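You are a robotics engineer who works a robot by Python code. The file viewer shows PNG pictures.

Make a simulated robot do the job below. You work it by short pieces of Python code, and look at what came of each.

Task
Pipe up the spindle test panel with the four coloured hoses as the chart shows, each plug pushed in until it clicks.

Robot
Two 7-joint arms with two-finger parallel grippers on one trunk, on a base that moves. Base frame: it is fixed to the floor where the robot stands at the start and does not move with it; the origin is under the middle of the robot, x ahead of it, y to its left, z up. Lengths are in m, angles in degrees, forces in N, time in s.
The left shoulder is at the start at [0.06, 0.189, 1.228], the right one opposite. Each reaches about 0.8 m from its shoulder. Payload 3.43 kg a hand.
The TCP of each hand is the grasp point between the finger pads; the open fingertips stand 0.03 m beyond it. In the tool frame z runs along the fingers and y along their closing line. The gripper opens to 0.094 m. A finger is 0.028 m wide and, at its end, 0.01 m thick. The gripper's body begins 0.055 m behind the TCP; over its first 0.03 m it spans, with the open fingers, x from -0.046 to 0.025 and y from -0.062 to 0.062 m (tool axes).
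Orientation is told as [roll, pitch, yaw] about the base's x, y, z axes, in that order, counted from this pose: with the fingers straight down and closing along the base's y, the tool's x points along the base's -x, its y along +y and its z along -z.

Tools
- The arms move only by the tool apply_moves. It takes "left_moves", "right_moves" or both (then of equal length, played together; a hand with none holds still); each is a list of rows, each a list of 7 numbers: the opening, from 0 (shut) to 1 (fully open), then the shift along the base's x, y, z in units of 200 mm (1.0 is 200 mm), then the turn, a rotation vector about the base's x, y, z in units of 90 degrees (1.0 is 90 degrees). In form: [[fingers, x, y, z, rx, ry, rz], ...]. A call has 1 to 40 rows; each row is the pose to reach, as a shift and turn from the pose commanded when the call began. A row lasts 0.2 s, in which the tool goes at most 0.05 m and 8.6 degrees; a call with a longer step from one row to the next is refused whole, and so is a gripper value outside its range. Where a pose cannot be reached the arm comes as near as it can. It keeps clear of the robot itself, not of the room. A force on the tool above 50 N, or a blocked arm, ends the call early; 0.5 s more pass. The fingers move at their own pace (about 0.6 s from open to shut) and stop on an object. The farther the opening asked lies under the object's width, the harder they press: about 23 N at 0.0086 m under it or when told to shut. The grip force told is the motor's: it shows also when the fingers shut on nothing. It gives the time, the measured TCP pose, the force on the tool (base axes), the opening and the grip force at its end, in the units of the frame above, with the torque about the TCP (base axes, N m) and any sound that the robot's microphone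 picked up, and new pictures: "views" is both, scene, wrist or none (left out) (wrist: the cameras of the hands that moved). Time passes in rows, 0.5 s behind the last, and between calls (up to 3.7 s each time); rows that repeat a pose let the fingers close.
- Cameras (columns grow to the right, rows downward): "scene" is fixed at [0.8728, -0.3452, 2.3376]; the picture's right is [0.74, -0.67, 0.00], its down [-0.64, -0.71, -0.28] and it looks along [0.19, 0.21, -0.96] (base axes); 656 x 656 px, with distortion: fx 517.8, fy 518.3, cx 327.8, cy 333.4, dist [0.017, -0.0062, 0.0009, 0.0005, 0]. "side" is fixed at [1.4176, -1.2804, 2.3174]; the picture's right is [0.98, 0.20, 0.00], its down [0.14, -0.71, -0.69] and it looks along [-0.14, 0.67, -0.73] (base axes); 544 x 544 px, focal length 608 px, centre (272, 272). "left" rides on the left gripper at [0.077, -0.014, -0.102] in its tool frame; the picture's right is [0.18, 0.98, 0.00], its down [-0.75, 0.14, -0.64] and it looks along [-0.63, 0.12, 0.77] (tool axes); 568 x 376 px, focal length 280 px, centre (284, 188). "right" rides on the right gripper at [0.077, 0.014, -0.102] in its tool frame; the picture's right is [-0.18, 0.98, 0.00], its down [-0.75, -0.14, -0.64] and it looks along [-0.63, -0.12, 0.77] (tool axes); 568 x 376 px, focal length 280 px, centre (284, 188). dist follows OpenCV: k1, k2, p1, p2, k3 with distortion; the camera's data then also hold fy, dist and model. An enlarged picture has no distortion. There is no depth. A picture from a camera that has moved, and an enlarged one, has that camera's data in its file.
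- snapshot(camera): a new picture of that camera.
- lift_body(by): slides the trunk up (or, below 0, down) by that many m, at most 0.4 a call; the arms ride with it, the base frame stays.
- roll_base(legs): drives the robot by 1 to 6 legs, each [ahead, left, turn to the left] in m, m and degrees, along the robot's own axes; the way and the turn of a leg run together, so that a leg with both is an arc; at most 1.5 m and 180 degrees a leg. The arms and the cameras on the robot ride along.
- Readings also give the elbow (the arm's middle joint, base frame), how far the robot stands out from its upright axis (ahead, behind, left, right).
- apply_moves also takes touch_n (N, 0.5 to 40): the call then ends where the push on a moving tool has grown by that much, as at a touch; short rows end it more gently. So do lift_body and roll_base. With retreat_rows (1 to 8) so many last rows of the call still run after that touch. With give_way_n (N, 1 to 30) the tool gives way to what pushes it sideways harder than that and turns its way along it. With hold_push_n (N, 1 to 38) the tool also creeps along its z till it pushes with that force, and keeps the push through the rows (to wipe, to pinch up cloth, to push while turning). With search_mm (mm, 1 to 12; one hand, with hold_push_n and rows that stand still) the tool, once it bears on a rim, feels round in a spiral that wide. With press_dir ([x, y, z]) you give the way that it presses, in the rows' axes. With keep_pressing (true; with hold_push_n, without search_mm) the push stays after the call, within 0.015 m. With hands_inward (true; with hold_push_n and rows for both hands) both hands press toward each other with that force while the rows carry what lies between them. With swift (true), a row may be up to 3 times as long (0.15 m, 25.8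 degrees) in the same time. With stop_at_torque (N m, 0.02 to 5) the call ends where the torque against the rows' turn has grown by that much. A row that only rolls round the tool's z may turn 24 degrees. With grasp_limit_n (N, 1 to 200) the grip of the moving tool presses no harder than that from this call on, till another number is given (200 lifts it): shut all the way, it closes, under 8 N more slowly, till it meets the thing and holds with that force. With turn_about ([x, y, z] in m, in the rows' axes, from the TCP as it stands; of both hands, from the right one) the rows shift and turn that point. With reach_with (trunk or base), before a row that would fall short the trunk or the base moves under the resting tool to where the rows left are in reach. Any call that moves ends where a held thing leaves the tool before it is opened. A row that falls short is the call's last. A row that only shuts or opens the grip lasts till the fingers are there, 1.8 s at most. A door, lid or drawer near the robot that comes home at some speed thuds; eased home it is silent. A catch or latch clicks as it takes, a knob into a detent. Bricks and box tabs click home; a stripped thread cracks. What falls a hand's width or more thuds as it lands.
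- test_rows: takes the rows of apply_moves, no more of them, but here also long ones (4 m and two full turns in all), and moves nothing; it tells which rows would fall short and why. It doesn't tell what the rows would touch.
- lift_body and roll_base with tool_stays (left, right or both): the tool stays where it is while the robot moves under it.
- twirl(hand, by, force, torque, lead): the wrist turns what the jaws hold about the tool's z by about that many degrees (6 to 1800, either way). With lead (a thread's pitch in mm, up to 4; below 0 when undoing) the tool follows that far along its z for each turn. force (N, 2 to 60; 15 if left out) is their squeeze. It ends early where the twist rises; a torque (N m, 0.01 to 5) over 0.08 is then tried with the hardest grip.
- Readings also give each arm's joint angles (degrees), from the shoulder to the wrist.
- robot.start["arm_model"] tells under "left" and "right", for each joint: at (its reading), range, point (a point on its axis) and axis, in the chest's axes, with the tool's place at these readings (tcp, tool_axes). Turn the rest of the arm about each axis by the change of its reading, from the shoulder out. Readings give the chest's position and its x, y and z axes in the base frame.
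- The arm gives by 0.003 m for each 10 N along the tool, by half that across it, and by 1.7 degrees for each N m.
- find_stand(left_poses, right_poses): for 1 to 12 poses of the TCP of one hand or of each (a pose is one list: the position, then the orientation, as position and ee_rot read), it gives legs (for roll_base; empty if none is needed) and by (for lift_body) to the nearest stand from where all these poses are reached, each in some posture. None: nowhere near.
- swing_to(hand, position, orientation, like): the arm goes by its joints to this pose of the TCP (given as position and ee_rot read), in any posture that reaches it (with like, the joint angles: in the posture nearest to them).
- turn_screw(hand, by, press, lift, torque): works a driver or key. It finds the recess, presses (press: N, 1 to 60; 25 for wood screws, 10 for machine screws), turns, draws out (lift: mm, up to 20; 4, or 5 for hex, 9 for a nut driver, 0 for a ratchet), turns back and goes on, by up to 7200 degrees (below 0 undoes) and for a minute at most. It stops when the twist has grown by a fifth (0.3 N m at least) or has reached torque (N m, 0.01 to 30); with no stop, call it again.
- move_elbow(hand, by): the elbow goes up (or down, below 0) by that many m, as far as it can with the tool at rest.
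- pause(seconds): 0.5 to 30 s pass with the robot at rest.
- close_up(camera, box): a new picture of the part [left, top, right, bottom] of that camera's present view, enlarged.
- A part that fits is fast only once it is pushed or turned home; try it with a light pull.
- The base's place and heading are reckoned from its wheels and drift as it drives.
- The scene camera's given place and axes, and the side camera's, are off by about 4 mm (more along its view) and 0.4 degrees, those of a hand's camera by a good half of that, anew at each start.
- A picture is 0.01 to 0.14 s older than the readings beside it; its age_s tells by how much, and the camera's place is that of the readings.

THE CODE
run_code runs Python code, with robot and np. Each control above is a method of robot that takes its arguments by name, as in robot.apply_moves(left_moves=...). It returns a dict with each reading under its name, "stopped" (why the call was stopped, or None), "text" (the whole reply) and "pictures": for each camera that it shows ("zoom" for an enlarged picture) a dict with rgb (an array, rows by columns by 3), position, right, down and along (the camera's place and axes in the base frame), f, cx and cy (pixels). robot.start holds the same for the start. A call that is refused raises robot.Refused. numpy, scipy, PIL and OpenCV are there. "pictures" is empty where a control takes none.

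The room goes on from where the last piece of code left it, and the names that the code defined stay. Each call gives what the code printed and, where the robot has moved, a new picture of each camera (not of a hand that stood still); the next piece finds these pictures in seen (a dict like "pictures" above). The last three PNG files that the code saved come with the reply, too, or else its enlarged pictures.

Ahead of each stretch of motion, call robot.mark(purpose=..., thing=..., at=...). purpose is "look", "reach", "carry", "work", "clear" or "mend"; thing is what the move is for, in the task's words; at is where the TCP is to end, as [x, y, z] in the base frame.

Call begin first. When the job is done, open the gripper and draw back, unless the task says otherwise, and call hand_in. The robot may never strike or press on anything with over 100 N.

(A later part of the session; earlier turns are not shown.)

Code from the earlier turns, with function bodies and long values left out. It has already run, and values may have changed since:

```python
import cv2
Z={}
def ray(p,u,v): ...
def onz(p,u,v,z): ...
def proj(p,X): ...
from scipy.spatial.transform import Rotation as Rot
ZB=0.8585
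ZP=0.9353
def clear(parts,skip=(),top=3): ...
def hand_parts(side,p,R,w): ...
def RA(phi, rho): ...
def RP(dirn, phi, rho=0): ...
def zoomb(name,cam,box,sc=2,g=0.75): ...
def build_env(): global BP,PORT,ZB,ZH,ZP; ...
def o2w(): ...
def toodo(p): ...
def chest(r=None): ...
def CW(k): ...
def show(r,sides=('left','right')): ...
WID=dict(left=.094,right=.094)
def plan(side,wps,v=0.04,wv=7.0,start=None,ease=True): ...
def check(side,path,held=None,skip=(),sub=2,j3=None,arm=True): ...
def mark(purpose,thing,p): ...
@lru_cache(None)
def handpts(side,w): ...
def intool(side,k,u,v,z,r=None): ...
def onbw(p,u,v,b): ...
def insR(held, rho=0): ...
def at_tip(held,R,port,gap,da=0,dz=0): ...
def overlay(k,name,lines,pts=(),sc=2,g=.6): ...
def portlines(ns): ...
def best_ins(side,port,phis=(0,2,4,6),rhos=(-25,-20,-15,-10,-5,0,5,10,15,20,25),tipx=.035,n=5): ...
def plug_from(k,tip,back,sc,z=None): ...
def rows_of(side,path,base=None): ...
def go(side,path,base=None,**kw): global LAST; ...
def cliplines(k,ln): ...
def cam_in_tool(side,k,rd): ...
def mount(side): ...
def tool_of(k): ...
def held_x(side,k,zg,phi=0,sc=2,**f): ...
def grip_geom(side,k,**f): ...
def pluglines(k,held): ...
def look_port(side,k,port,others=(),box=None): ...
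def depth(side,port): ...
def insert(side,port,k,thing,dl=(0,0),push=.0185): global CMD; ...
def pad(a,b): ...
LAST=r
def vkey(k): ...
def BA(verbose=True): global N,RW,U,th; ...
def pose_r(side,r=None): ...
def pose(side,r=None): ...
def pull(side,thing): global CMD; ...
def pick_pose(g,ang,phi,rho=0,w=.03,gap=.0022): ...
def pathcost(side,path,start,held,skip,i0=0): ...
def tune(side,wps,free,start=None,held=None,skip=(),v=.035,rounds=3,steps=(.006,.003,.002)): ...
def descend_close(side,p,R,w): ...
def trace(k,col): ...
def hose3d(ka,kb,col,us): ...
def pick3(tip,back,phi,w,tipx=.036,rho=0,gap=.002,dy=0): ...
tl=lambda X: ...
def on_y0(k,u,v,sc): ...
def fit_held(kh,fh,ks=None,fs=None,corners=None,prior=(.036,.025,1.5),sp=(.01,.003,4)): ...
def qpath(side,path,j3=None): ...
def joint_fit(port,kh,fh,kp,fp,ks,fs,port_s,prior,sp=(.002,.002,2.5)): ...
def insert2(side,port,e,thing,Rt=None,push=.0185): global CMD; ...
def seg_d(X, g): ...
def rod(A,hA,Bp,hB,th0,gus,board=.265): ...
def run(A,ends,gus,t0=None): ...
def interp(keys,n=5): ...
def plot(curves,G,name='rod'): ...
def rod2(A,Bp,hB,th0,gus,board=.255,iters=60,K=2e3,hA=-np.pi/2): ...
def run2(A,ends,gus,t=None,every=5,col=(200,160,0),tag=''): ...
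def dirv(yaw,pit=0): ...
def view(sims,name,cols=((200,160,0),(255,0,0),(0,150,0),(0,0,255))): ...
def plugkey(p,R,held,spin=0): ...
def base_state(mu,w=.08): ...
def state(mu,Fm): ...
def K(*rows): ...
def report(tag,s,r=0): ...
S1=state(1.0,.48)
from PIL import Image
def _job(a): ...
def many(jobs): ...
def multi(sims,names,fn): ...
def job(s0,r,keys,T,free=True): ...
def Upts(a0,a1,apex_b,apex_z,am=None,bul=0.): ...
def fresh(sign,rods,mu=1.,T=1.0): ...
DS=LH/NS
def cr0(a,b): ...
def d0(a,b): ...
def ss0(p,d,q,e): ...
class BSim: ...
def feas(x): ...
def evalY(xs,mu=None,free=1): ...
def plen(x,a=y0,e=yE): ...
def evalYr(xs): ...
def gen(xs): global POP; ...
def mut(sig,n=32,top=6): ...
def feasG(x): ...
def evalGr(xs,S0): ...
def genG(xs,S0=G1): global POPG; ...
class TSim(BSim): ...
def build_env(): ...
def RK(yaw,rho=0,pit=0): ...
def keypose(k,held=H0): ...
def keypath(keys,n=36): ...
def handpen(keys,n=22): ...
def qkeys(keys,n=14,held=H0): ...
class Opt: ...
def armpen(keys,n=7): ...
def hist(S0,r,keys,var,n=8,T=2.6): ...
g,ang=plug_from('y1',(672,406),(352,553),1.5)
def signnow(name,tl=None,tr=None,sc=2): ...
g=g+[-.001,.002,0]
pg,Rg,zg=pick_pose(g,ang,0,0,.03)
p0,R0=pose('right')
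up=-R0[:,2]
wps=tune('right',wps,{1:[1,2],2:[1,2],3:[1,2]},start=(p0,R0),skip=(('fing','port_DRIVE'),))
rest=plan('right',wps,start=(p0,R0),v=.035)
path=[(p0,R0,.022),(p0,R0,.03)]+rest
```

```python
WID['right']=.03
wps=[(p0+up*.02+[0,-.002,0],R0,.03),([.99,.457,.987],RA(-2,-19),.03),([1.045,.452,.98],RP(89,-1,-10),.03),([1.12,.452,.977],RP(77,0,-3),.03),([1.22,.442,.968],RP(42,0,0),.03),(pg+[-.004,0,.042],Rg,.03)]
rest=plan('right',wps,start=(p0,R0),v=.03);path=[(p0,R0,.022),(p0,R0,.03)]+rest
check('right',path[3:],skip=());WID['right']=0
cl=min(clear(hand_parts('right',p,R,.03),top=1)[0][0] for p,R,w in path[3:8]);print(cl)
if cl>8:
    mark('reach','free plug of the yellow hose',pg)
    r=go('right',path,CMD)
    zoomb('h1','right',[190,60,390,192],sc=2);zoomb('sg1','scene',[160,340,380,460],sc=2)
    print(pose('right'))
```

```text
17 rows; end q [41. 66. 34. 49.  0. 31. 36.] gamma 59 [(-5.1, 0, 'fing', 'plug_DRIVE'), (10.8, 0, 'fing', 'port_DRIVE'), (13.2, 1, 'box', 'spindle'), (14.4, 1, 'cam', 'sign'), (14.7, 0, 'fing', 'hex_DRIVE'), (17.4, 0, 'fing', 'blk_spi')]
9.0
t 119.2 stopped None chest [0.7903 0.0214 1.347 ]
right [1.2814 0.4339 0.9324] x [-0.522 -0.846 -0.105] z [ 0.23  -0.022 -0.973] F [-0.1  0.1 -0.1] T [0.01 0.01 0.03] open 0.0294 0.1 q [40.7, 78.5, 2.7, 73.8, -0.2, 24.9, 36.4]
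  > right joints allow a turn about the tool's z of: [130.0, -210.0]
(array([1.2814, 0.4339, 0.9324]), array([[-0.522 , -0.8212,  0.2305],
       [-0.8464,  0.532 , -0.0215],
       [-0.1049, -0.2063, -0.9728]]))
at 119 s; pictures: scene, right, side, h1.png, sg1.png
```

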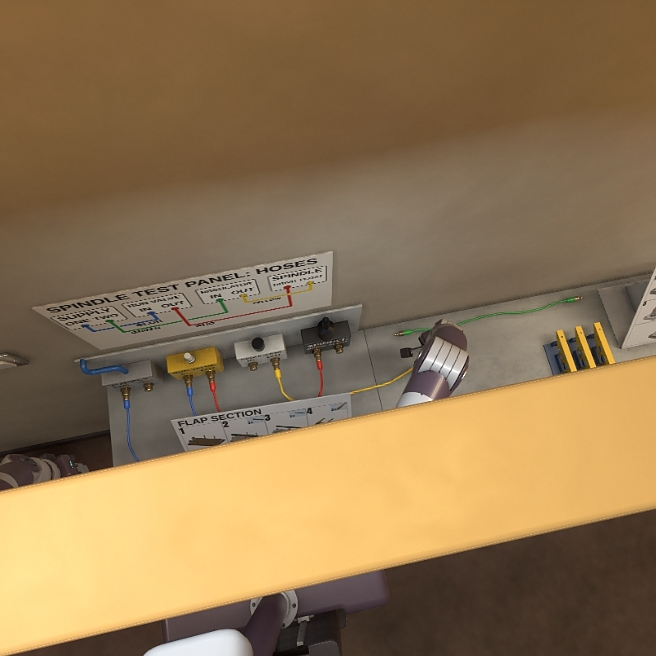

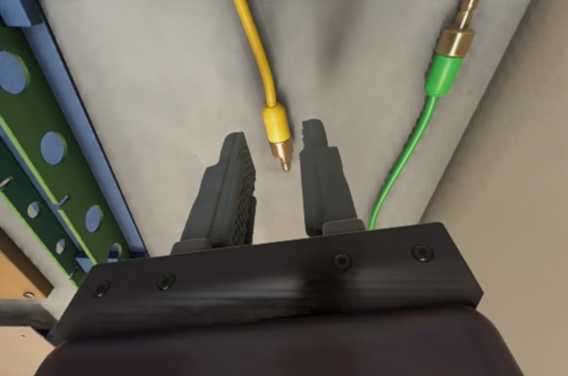

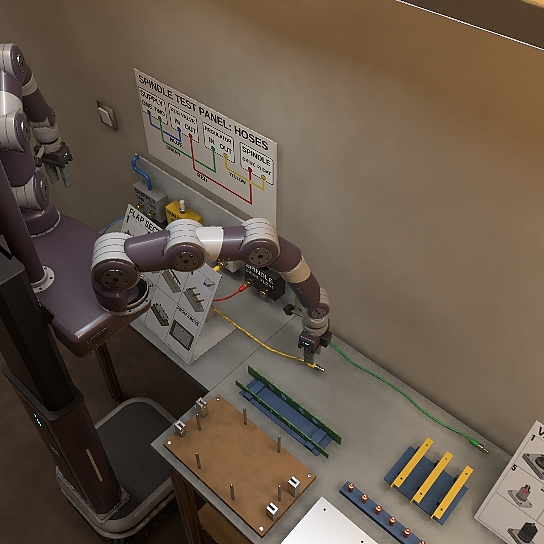

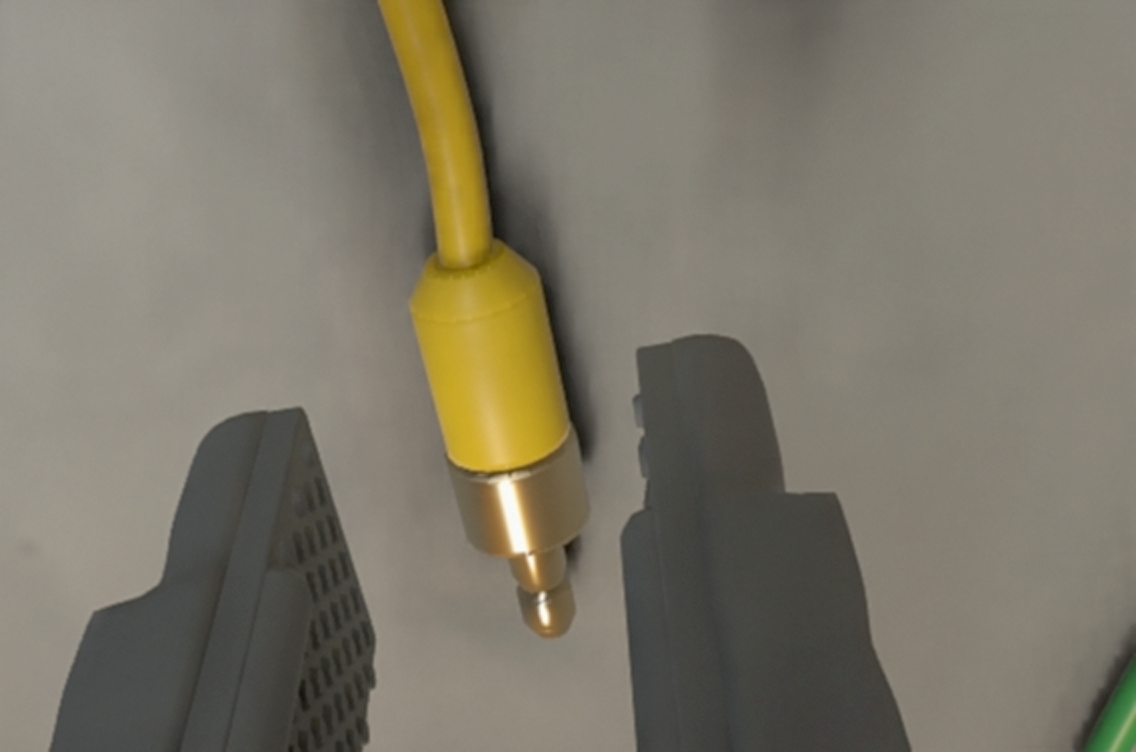

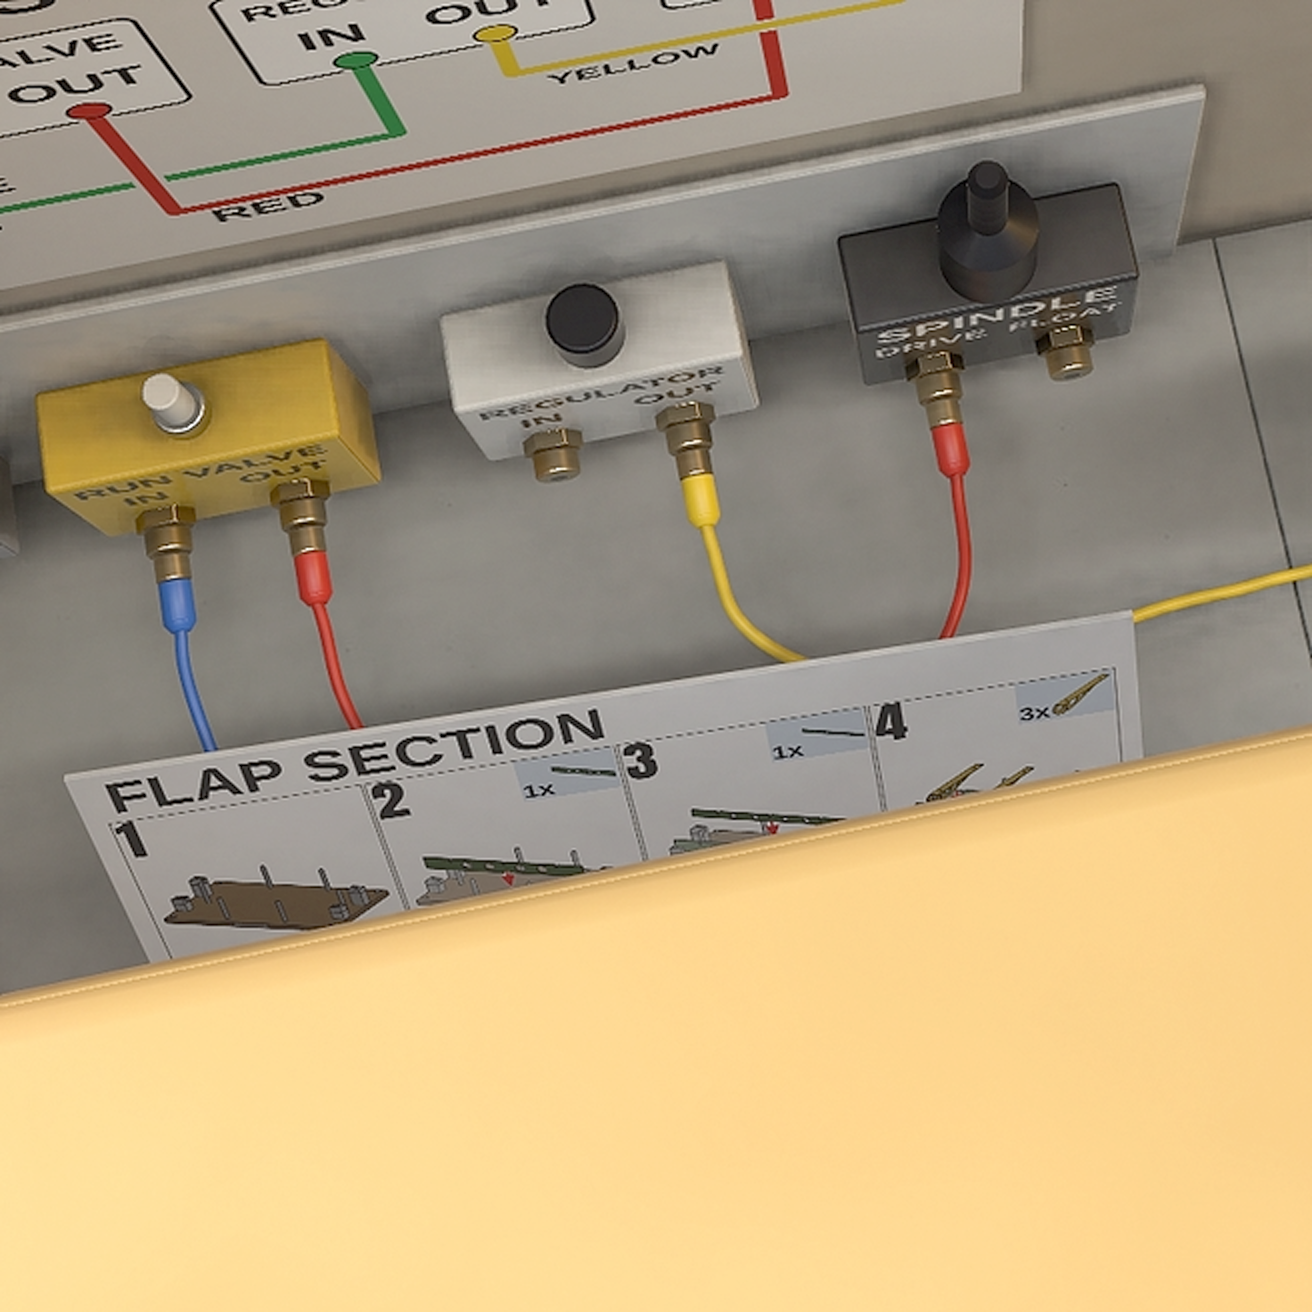

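```python
mine=set('k f kr kl t s fam res n nm BK sg Y G0 g0 gE gf v gj names bs i rng lo hi POP xs c b VAR seeds x ss G1 loG hiG xG xY V6 bG Y1 VT src B0 VC d err SIGN H0 CH Q0 OG OY SG sd o V8 g ang pg Rg zg p0 R0 up wps rest path cl r GE C0 NB NS LH RH DS job many multi hist feas gen mut plen d0 cr0 ss0 port RK Opt keypose keypath qkeys handpen armpen name rods mp copy signnow fresh Upts pk'.split())
import types,dis
def gl(code):
    out={i.argval for i in dis.get_instructions(code) if i.opname=='LOAD_GLOBAL'}
    for c_ in code.co_consts:
        if isinstance(c_,types.CodeType):out|=gl(c_)
    return out
for nme,fn in list(globals().items()):
    fn=getattr(fn,'__wrapped__',fn)
    if isinstance(fn,types.FunctionType) and fn.__code__.co_filename.startswith('code'):
        no=int(fn.__code__.co_filename[4:]);u=gl(fn.__code__)&mine
        if u and no<97:print(nme,no,u)
print(LAST['text'][:900])
```

```text
Rof 10 {'R0'}
rpy_of 10 {'R0'}
resid 11 {'names'}
rod 88 {'NS'}
run 88 {'NS'}
rod2 90 {'NS'}
run2 90 {'NS'}
base_state 94 {'BK'}
state 95 {'BK'}
time_s: 119.2
left_position: [0.4815, 0.0499, 1.1713]
left_ee_rot: [0.1, -0.3, 79.4]
left_ft_force: [-0.7, -0.2, 0.4]
left_ft_torque: [0.0, 0.04, 0.0]
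left_opening: 0.0404
left_finger_force: 0.0
left_joint angles: [46.7, 7.2, 30.7, 118.0, 0.4, 23.8, -27.2]
left_elbow: [0.519, -0.0873, 1.6084]
right_position: [1.3255, -0.2666, 0.9327]
right_ee_rot: [-0.2, 0.0, -17.3]
right_ft_force: [0.0, 0.1, -0.1]
right_ft_torque: [0.01, 0.0, 0.03]
right_opening: 0.0294
right_finger_force: 0.1
right_joint angles: [40.7, 78.5, 2.7, 73.8, -0.2, 24.9, 36.4]
right_elbow: [1.1856, -0.3169, 1.3693]
right joints allow a turn about the tool's z of: [130.0, -210.0]
trunk travel left (down, up): [-0.92, 0.07]
robot x, y, heading: [0.692, -0.3733, 59.5]
stands out: [0.467, 0.252, 0.451, 0.545]
chest position: [0.6933, -0.3735, 1.347]
chest axes: [[0.5056, 0.8628, -0.0013], [-0.8628, 0.5056, 0.0003], [0.0009, 0.000
at 119 s; pictures: none, as the robot has not moved
```

```python
R0=np.diag([-1.,1,-1])
print(pose('right'),pose_r('right'),tool_of('h1'))
g2,ang2=plug_from('h1',(550,632),(465,268),2);print(g,ang)
```

```text
(array([1.2814, 0.4339, 0.9324]), array([[-0.9741, -0.2262,  0.0003],
       [-0.2262,  0.9741, -0.002 ],
       [ 0.0002, -0.002 , -1.    ]])) (array([1.2816, 0.4334, 0.9327]), array([[-0.974 , -0.2264,  0.0008],
       [-0.2264,  0.974 , -0.0034],
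       [ 0.    , -0.0035, -1.    ]])) (array([1.2811, 0.4343, 0.9322]), array([[-0.9742, -0.2259, -0.0002],
       [-0.2259,  0.9742, -0.0005],
       [ 0.0004, -0.0004, -1.    ]]))
tip [1.3218 0.4416 0.8663] back [1.2726 0.4299 0.8663] L 0.0506 dir 13.4 grip [1.2888 0.4337 0.8663]
[1.2878 0.4337 0.8663] 13.009072585813197
at 119 s; pictures: none, as the robot has not moved
```

```python
g=np.array([1.2878,.4334,ZH]);pg,Rg,zg=pick_pose(g,13.2,0,0,.03)
mark('reach','free plug of the yellow hose',pg)
r=descend_close('right',pg,Rg,.03)
zoomb('h2','right',[190,100,390,232],sc=2)
```

```text
6 rows; end q [41. 87.  3. 64. -0. 27. 36.] gamma 64 []
t 121.4 stopped None chest [0.7906 0.0213 1.347 ]
right [1.2877 0.4336 0.8897] x [-0.974 -0.227  0.   ] z [ 0.    -0.002 -1.   ] F [-0.   0.4  0.2] T [-0.02 -0.01 -0.03] open 0.0294 0.1 q [41.3, 87.1, 1.8, 65.0, -0.2, 26.0, 35.8]
  > right joints allow a turn about the tool's z of: [130.0, -200.0]
t 122.8 stopped None chest [0.7904 0.0215 1.347 ]
right [1.288  0.4343 0.8899] x [-0.974 -0.227  0.002] z [-0.001 -0.004 -1.   ] F [-0.5  1.   0.3] T [0.02 0.03 0.01] open 0.0147 21.3 q [41.3, 87.2, 1.7, 64.8, -0.3, 26.4, 35.9]
  > left_mean force: [0.08, 0.13, -0.18]
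  > right_mean force: [-0.15, 0.23, 0.09]
  > right joints allow a turn about the tool's z of: [130.0, -200.0]
at 123 s; pictures: scene, right, side, h2.png
```

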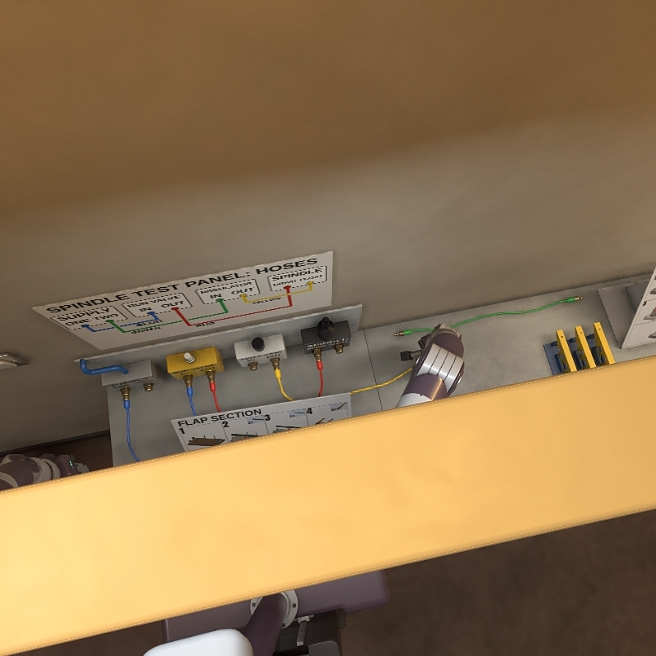

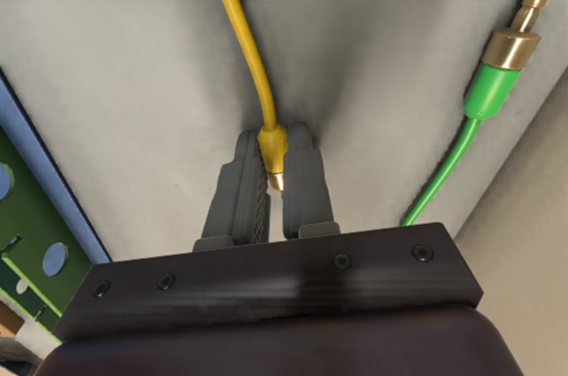

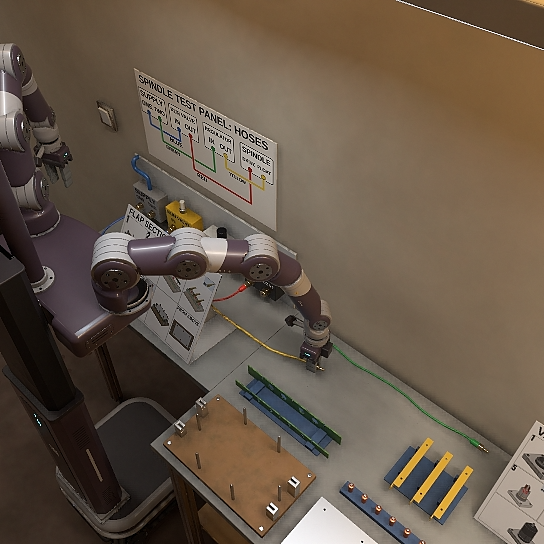

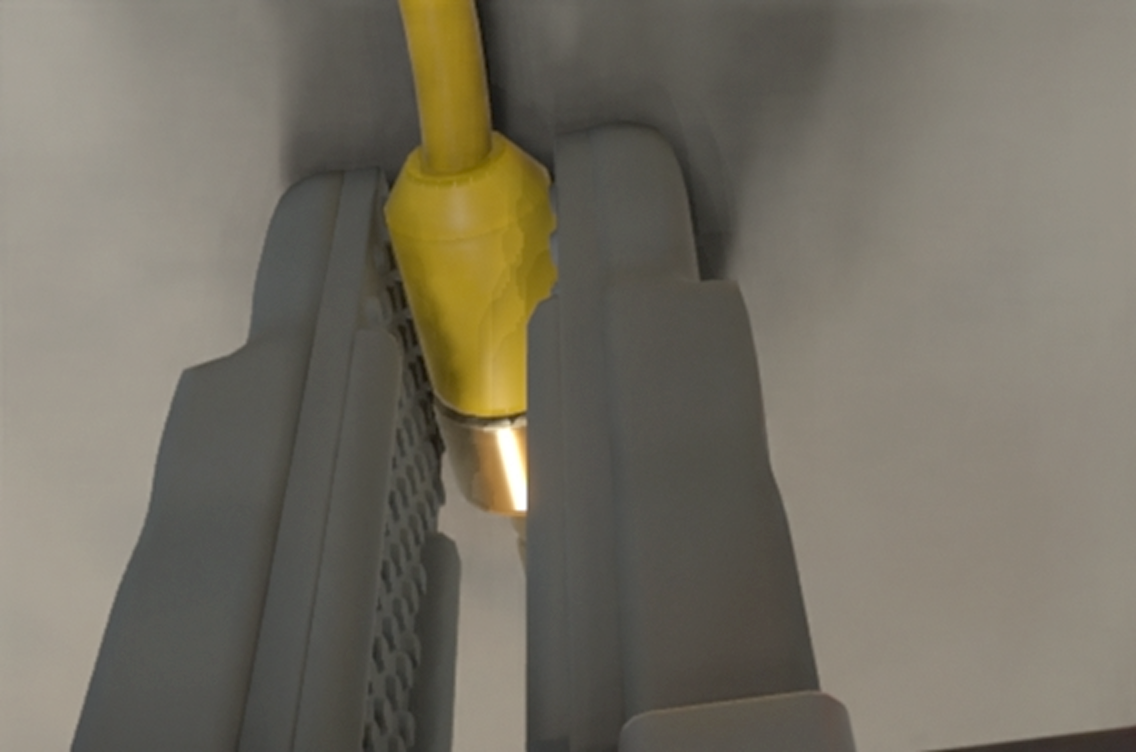

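```python
HELD=grip_geom('right','h2',col0=(515,516),col1=(495,416),back=(458,171))
p0,Rs0=pose('right');pb=p0+Rs@HELD[0] if False else p0+Rs0@HELD[0]-.0527*Rs0@HELD[1];print('back',pb)
y0=(*pb,13.2,0,0)
xY=np.array([[1.21,.471,1.09,8,13,-5],[.85,.48,1.2,0,19,0],[1.02,.473,1.135,33,12,6],[1.083,.448,1.025,80,15,-3]])
def rows_from_keys(keys,held,v=.035,wv=6.5,n=200,i0=0,i1=None,ease=True):
    kp=keypath(keys,n)[i0:i1];P=[keypose(k,held) for k in kp]
    d=np.array([max(np.linalg.norm(P[i+1][0]-P[i][0])/v,np.degrees(Rot.from_matrix(P[i+1][1]@P[i][1].T).magnitude())/wv) for i in range(len(P)-1)])+1e-6
    s_=np.r_[0,np.cumsum(d)];L=s_[-1];m=int(np.ceil(L+1.6));st=np.ones(m);st[0]=.5;st[-1]=.3;st[-2]=.7
    ii=np.interp(np.cumsum(st)/st.sum()*L,s_,np.arange(len(P)));ks=np.stack([np.interp(ii,np.arange(len(P)),kp[:,j]) for j in range(6)],1)
    return [(*keypose(k,held),0) for k in ks],ks
keysY=[y0,*xY,(1.0374,.4305,ZP+.0003,90,15,0)]
kp=keypath(keysY,200);isplit=int(kp[:,0].argmin());print(isplit,kp[isplit])
path1,k1=rows_from_keys(keysY,HELD,i1=isplit+1);path2,k2=rows_from_keys(keysY,HELD,i0=isplit)
check('right',path1+path2,held=HELD,skip=(('fing','bench2'),('plug','bench2')));qpath('right',path1+path2);print(len(path1),len(path2))
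print(robot.test_rows(right_moves=rows_of('right',(path1+path2)[:40]))['text'])
```

```text
tip distances [0.0348 0.0347 0.0348]
phi 0.08 zg 0.0237 0.8901383764499287 0.8899191882249644 (array([-0.0347,  0.    ,  0.0237]), array([-1.    ,  0.    , -0.0015]))
back [1.2705 0.4301 0.8662]
111 [ 0.85    0.48    1.2     0.0041 18.9985  0.0346]
38 rows; end q [ 18.  70.   2.  99.  47.  20. -64.] gamma 81 [(5.5, 36, 'plug', 'port_FLOAT'), (17.3, 36, 'plug', 'hex_FLOAT'), (18.4, 34, 'plug', 'blk_spi')]
[[1, 25, 35], [4, 22, 33], [7, 20, 32], [10, 19, 30], [13, 18, 28], [16, 17, 28], [18, 16, 28], [20, 16, 29], [21, 14, 32], [20, 12, 37], [18, 11, 44], [14, 10, 54], [8, 9, 66], [0, 10, 79], [-8, 10, 93], [-15, 12, 105], [-19, 13, 116], [-22, 15, 123], [-22, 17, 128], [-21, 17, 128], [-11, 15, 113], [9, 15, 82], [22, 18, 58], [28, 22, 42], [28, 25, 30], [28, 28, 22], [27, 29, 13], [28, 29, 5], [29, 29, -4], [30, 28, -13], [32, 27, -23], [35, 26, -33], [38, 25, -43], [40, 24, -53], [43, 22, -60], [45, 21, -63], [47, 20, -64], [47, 20, -64]]
20 18
every row is in reach
at 123 s; pictures: scene, side
```

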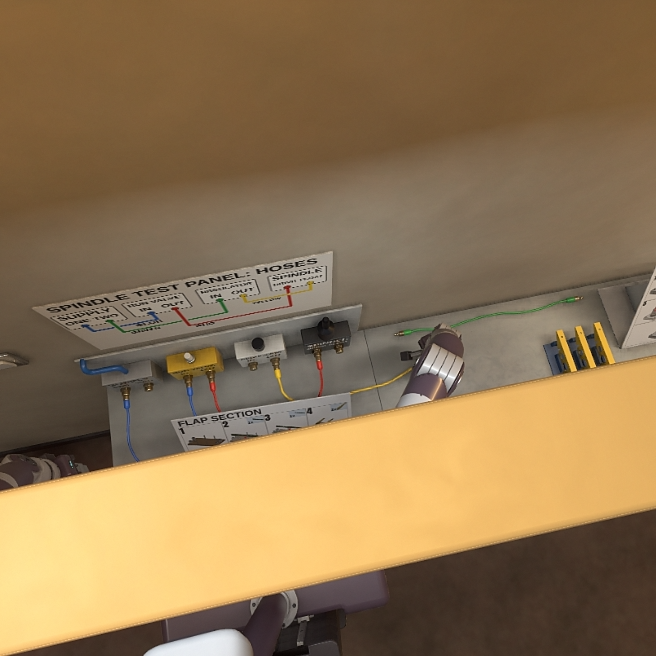

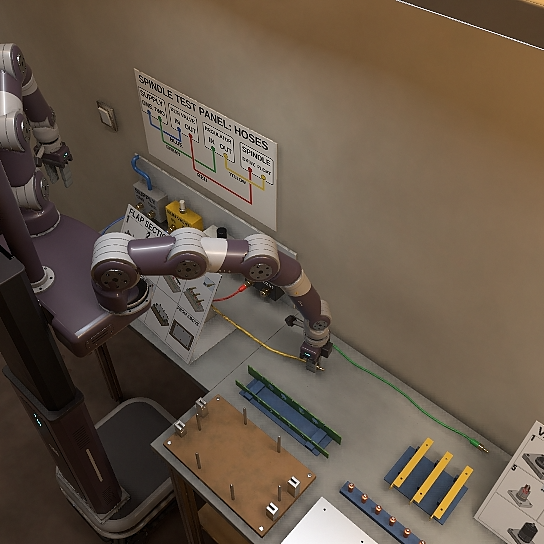

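```python
pF,RF=keypose((1.0374,.4305,ZP,90,15,0),HELD)
mark('carry','yellow hose plug to SPINDLE FLOAT',pF)
r=go('right',path1)
zoomb('sg1','scene',[160,340,380,460],sc=2);zoomb('sd1','side',[110,160,310,360],sc=2)
```

```text
t 128.0 stopped None chest [0.7881 0.0208 1.3497]
right [0.868  0.472  1.2232] x [-1.    -0.004 -0.002] z [ 0.001  0.328 -0.945] F [ 0.1 -0.   0.2] T [-0.   -0.04 -0.02] open 0.0147 21.4 q [-18.8, 20.9, 7.0, 118.4, -21.8, 16.6, 128.6]
  > right joints allow a turn about the tool's z of: [40.0, -300.0]
at 128 s; pictures: scene, right, side, sg1.png, sd1.png
```

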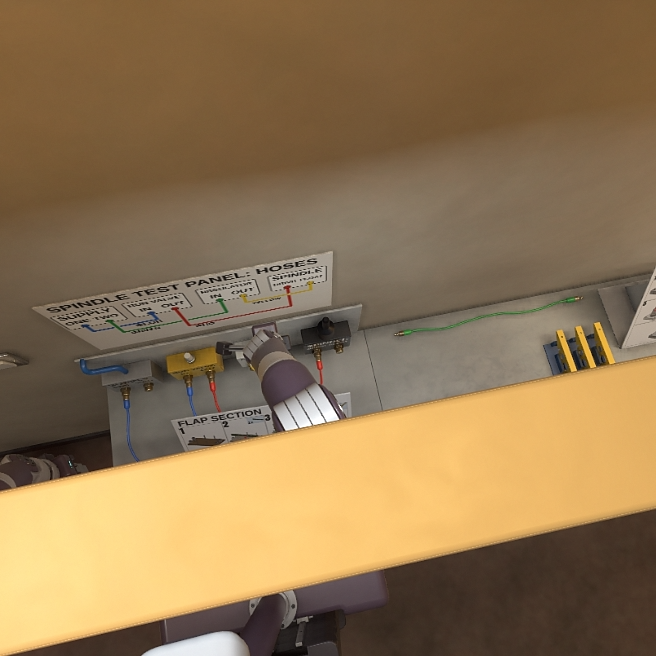

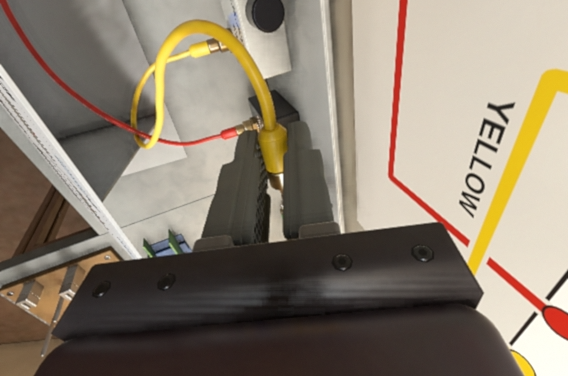

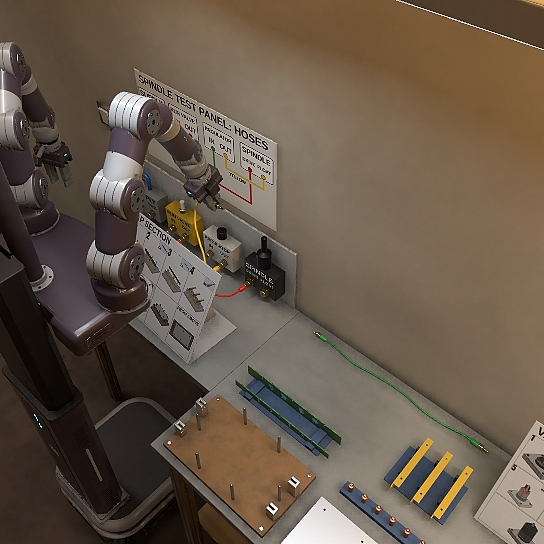

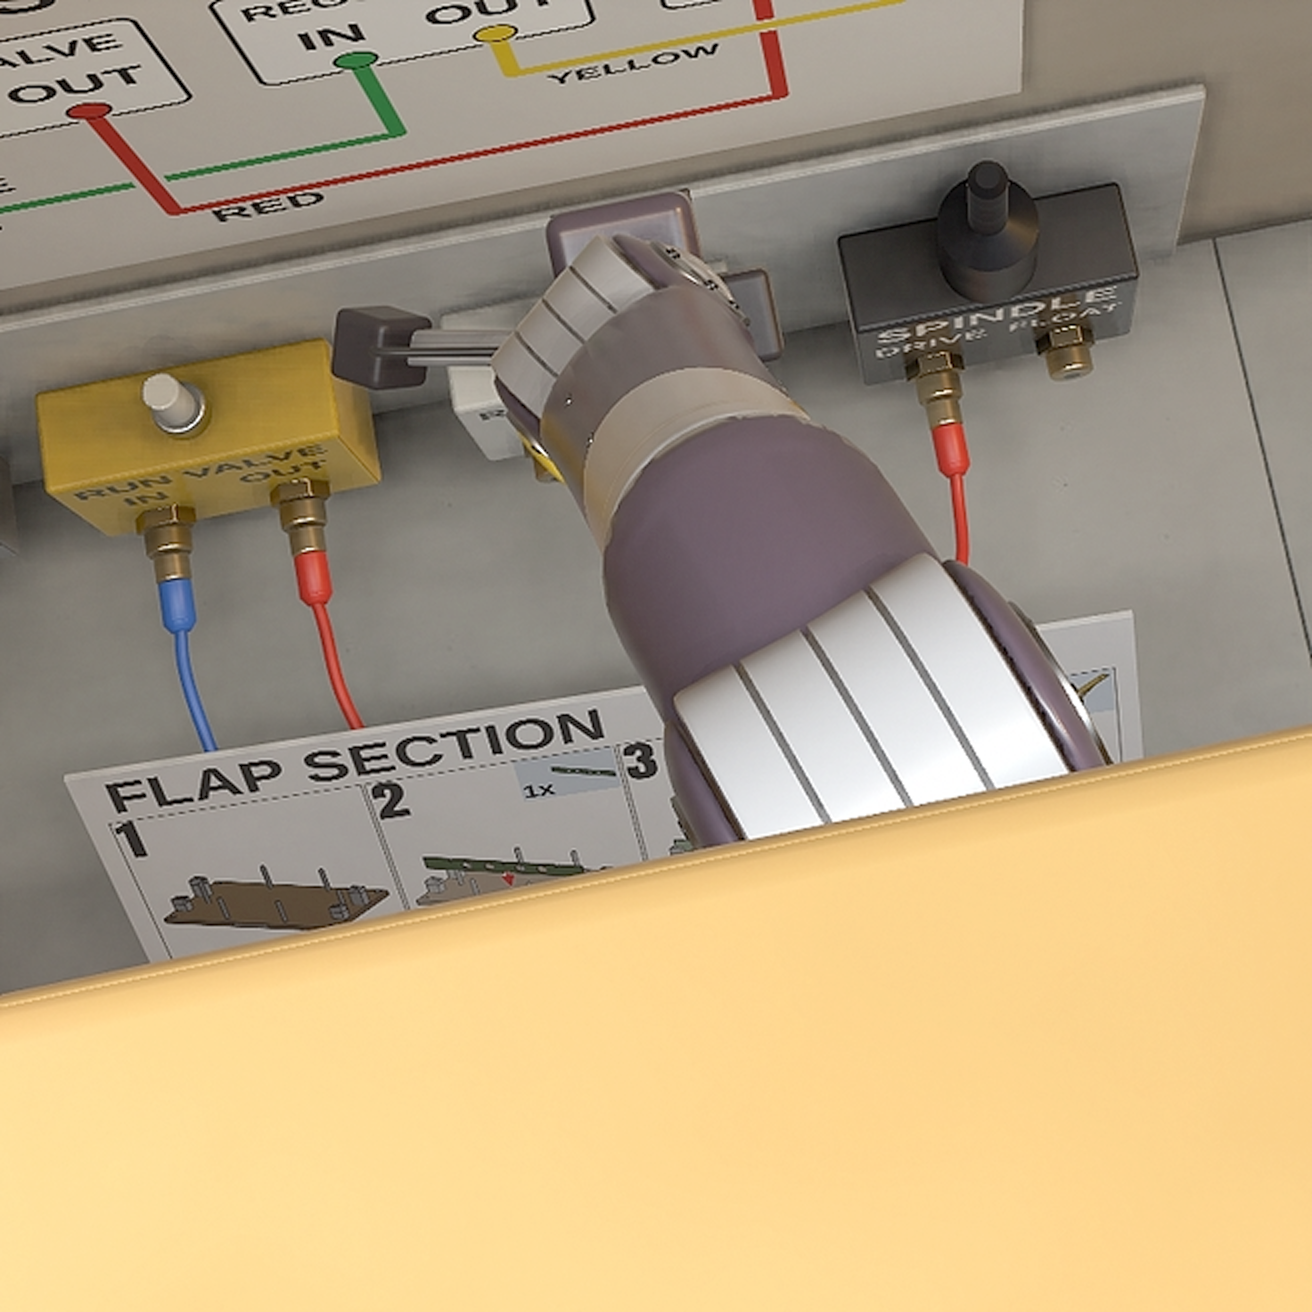

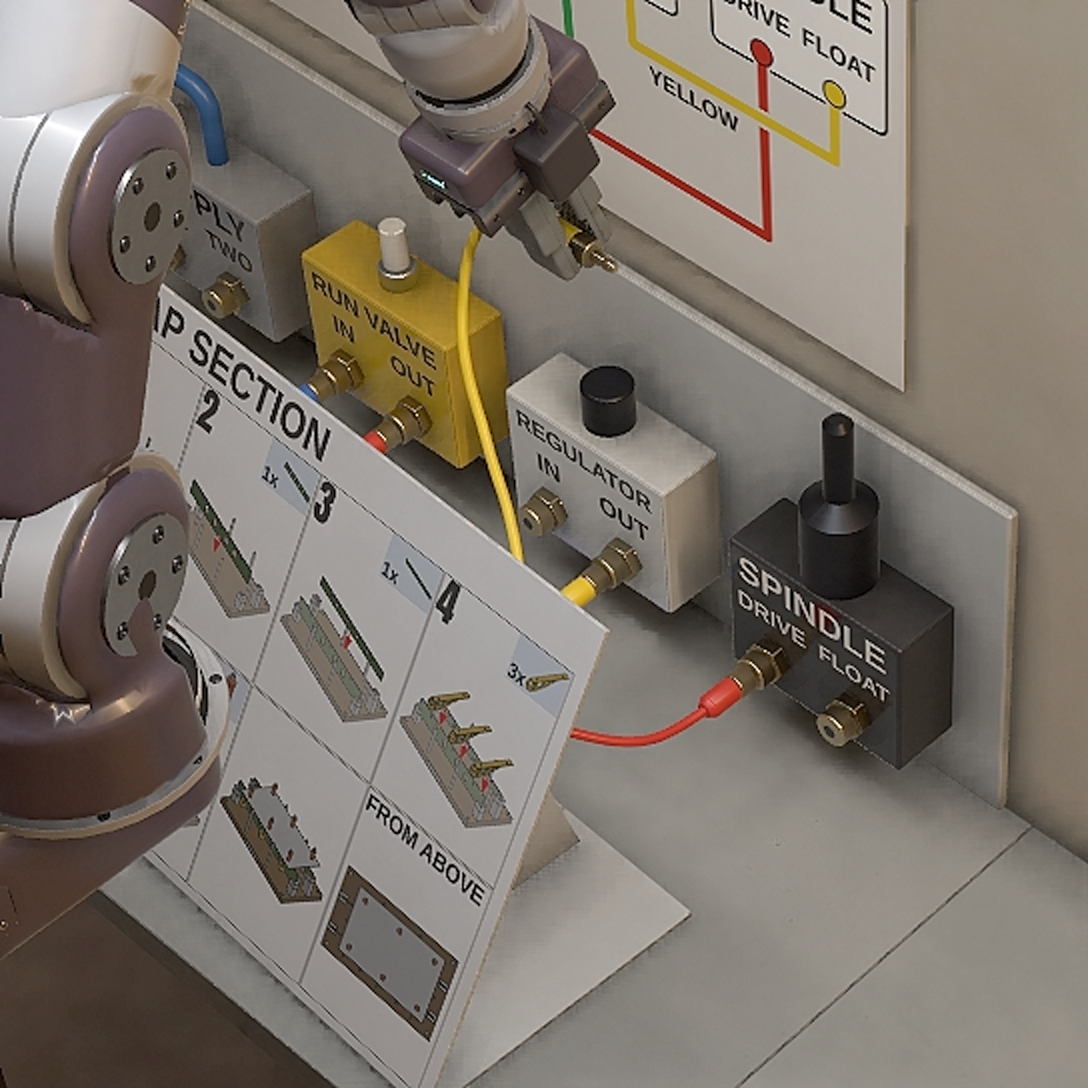

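```python
zoomb('h3','right',[0,0,300,198],sc=2)
S1b=S1.copy();S1b.X[0,-2]=pb;S1b.X[0,-1]=pb+DS*dirv(13.2);S1b.run(.3)
V9=np.array([(mu,.8,.45,gj) for mu in(1,.6,.3) for gj in(1,0)])
b=TSim(S1b,len(V9),mu=V9[:,0],ms=V9[:,1],Fmax=V9[:,2],gj=V9[:,3]);b.run(2.4,0,[K(*map(tuple,kp[:isplit+1:3]),tuple(kp[isplit]))]*b.B);b.run(.5);bTop=b
def over(name,sims,out,sc=2):
    im=np.array(Image.open(name+'.png'));cam=CW(name)
    cols=[(0,255,255),(0,120,255),(255,0,255),(120,0,200),(0,255,0),(0,120,0)]
    for s_,c_ in zip(sims,cols):
        for X in s_.X:cv2.polylines(im,[np.array([proj(cam,p)*sc for p in X[1:-1]]).astype(np.int32)],False,c_,1,cv2.LINE_AA)
    for e in sims[0].corners():cv2.polylines(im,[np.array([proj(cam,p)*sc for p in e]).astype(np.int32)],False,(255,255,255),1)
    Image.fromarray(im).save(out+'.png')
sims=[b.get(i) for i in range(b.B)];over('h3',sims,'o1');over('sd1',sims,'o2')
for s_ in sims:print(s_.X[0][:16,0].max().round(3),s_.X[0][:,1].min().round(3))
```

```text
0.909 0.335
0.874 0.318
0.882 0.32
0.859 0.316
0.858 0.312
0.858 0.319
at 128 s; pictures: h3.png, o1.png, o2.png
```

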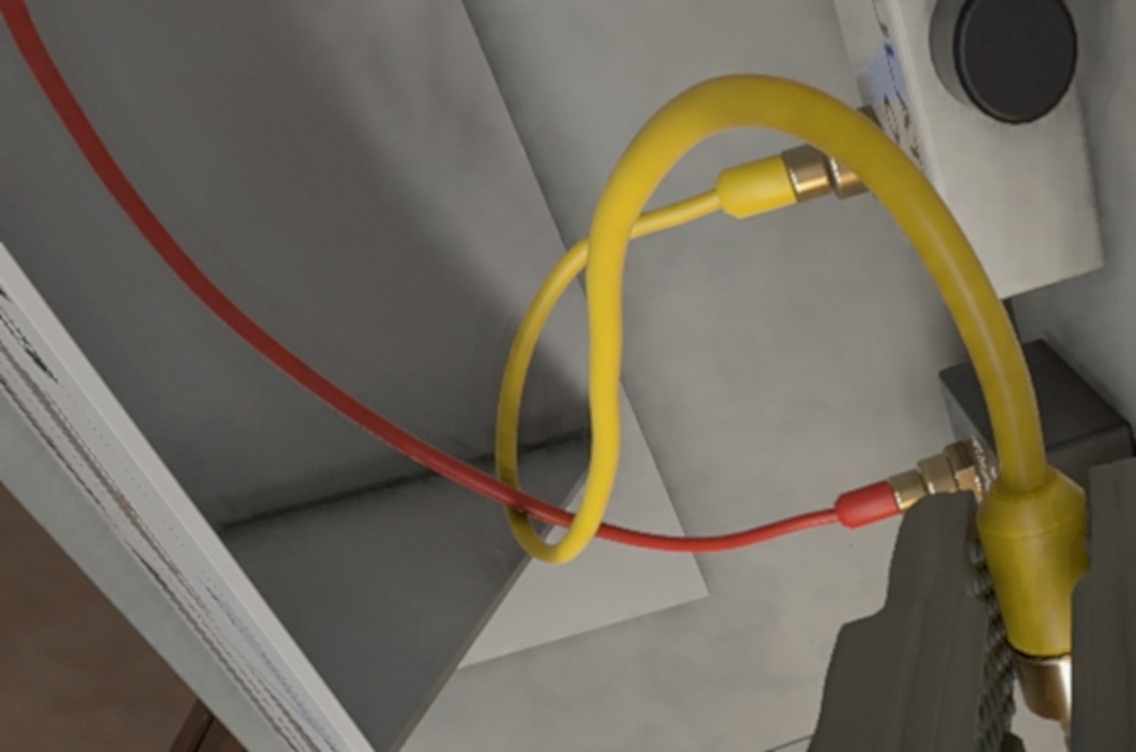

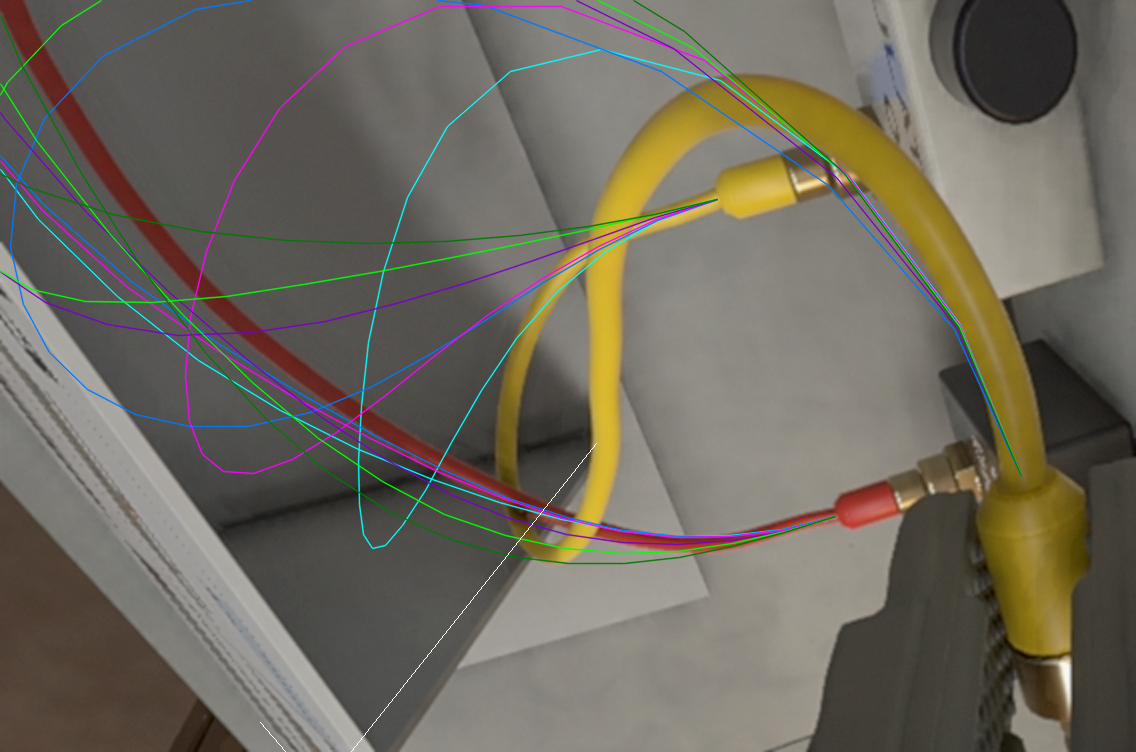

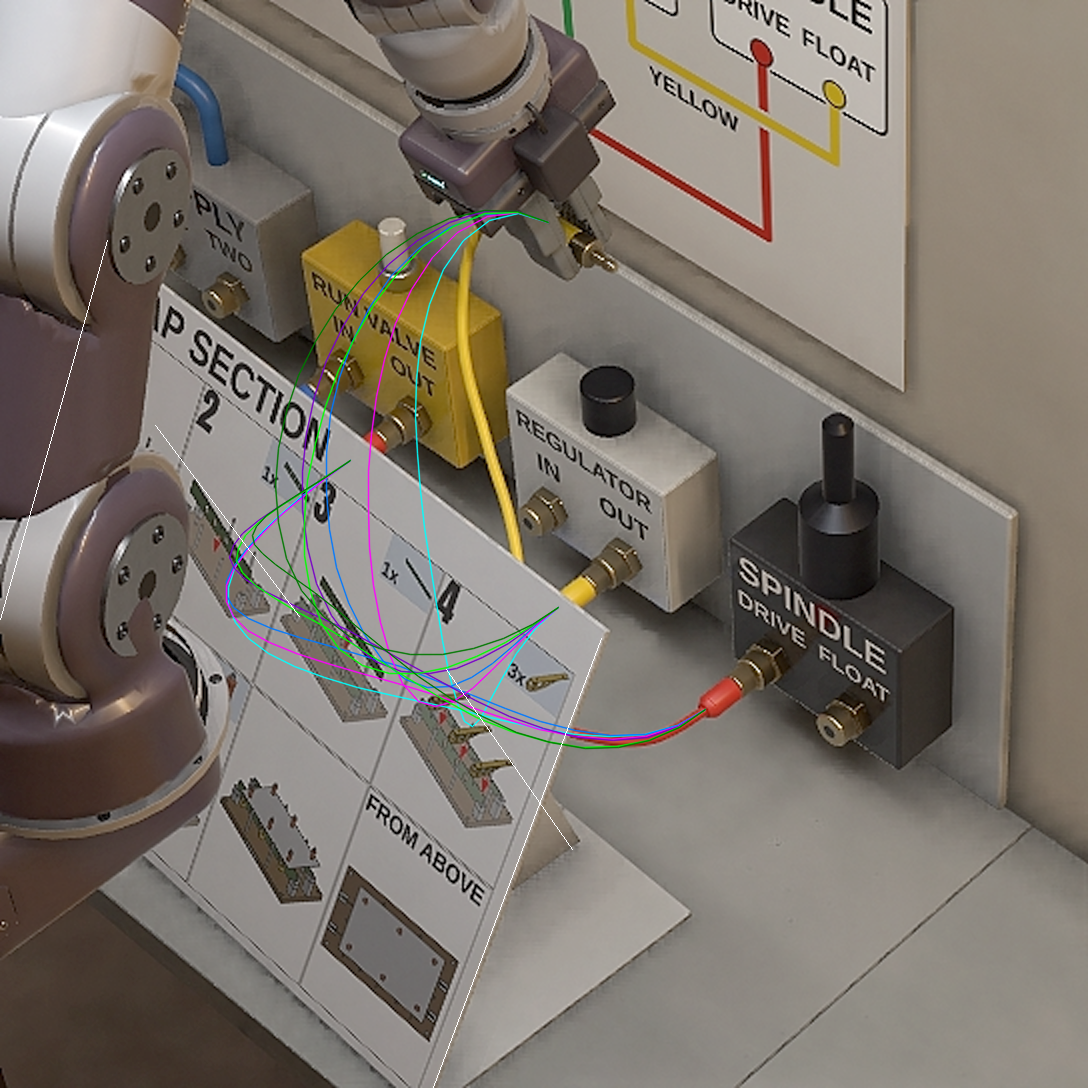

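```python
cam=CW('h3');print(cam['position'])
for uv in((512,500),(550,557),(520,535),(507,420),(585,525)):print(uv,[onz(cam,uv[0]/2,uv[1]/2,z).round(3).tolist() for z in(.91,.93,.95,.98,1.01)])
# gusset edge in the plane a=const
for uv in((590,432),(583,480),(525,560),(460,668),(385,750)):
    o_,d_=ray(cam,uv[0]/2,uv[1]/2);print(uv,[(o_+d_*(a_-o_[0])/d_[0]).round(3).tolist() for a_ in(.938,.945)])
print(onz(cam,590/2,432/2,ZB+.002),onz(cam,220/2,526/2,ZB+.002),onz(cam,708/2,596/2,ZB+.002))
V9=np.array([(mu,.8,.45,gj) for mu,gj in((1.3,1),(2,1),(1,2),(1.3,2),(1.5,0),(1,4))])
b=TSim(S1b,len(V9),mu=V9[:,0],ms=V9[:,1],Fmax=V9[:,2],gj=V9[:,3]);b.run(2.4,0,[K(*map(tuple,kp[:isplit+1:3]),tuple(kp[isplit]))]*b.B);b.run(.5);bTop=b
sims=[b.get(i) for i in range(b.B)];over('h3',sims,'o1');over('sd1',sims,'o2')
for s_ in sims:print(s_.X[0][:16,0].max().round(3),s_.X[0][:,1].min().round(3),np.degrees(s_.Th).round(),s_.Fs.round(2))
zoomb('h4','right',[110,100,190,153],sc=2)
```

```text
[0.7873 0.4561 1.3246]
(512, 500) [[0.94, 0.345, 0.91], [0.932, 0.351, 0.93], [0.925, 0.356, 0.95], [0.914, 0.364, 0.98], [0.903, 0.372, 1.01]]
(550, 557) [[0.966, 0.347, 0.91], [0.957, 0.352, 0.93], [0.948, 0.357, 0.95], [0.935, 0.365, 0.98], [0.923, 0.373, 1.01]]
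(520, 535) [[0.954, 0.341, 0.91], [0.946, 0.347, 0.93], [0.937, 0.352, 0.95], [0.925, 0.361, 0.98], [0.913, 0.369, 1.01]]
(507, 420) [[0.912, 0.358, 0.91], [0.906, 0.363, 0.93], [0.9, 0.367, 0.95], [0.891, 0.374, 0.98], [0.882, 0.381, 1.01]]
(585, 525) [[0.958, 0.364, 0.91], [0.949, 0.369, 0.93], [0.941, 0.373, 0.95], [0.929, 0.38, 0.98], [0.916, 0.386, 1.01]]
(590, 432) [[0.938, 0.374, 0.868], [0.945, 0.371, 0.847]]
(583, 480) [[0.938, 0.373, 0.917], [0.945, 0.369, 0.898]]
(525, 560) [[0.938, 0.355, 0.97], [0.945, 0.35, 0.954]]
(460, 668) [[0.938, 0.341, 1.029], [0.945, 0.335, 1.015]]
(385, 750) [[0.938, 0.325, 1.059], [0.945, 0.319, 1.047]]
[0.9407 0.3728 0.8603] [0.9338 0.2311 0.8603] [1.0286 0.387  0.8603]
0.928 0.349 [125. -18.] [-0.02 -0.    0.01]
0.94 0.361 [ 92. -18.] [-0. -0.  0.]
0.936 0.358 [ 68. -17.] [-0.02 -0.01  0.01]
0.941 0.362 [ 61. -18.] [-0. -0.  0.]
0.886 0.321 [212. -13.] [-0.1  -0.02  0.07]
0.94 0.362 [ 38. -16.] [-0. -0.  0.]
at 128 s; pictures: o1.png, o2.png, h4.png
```

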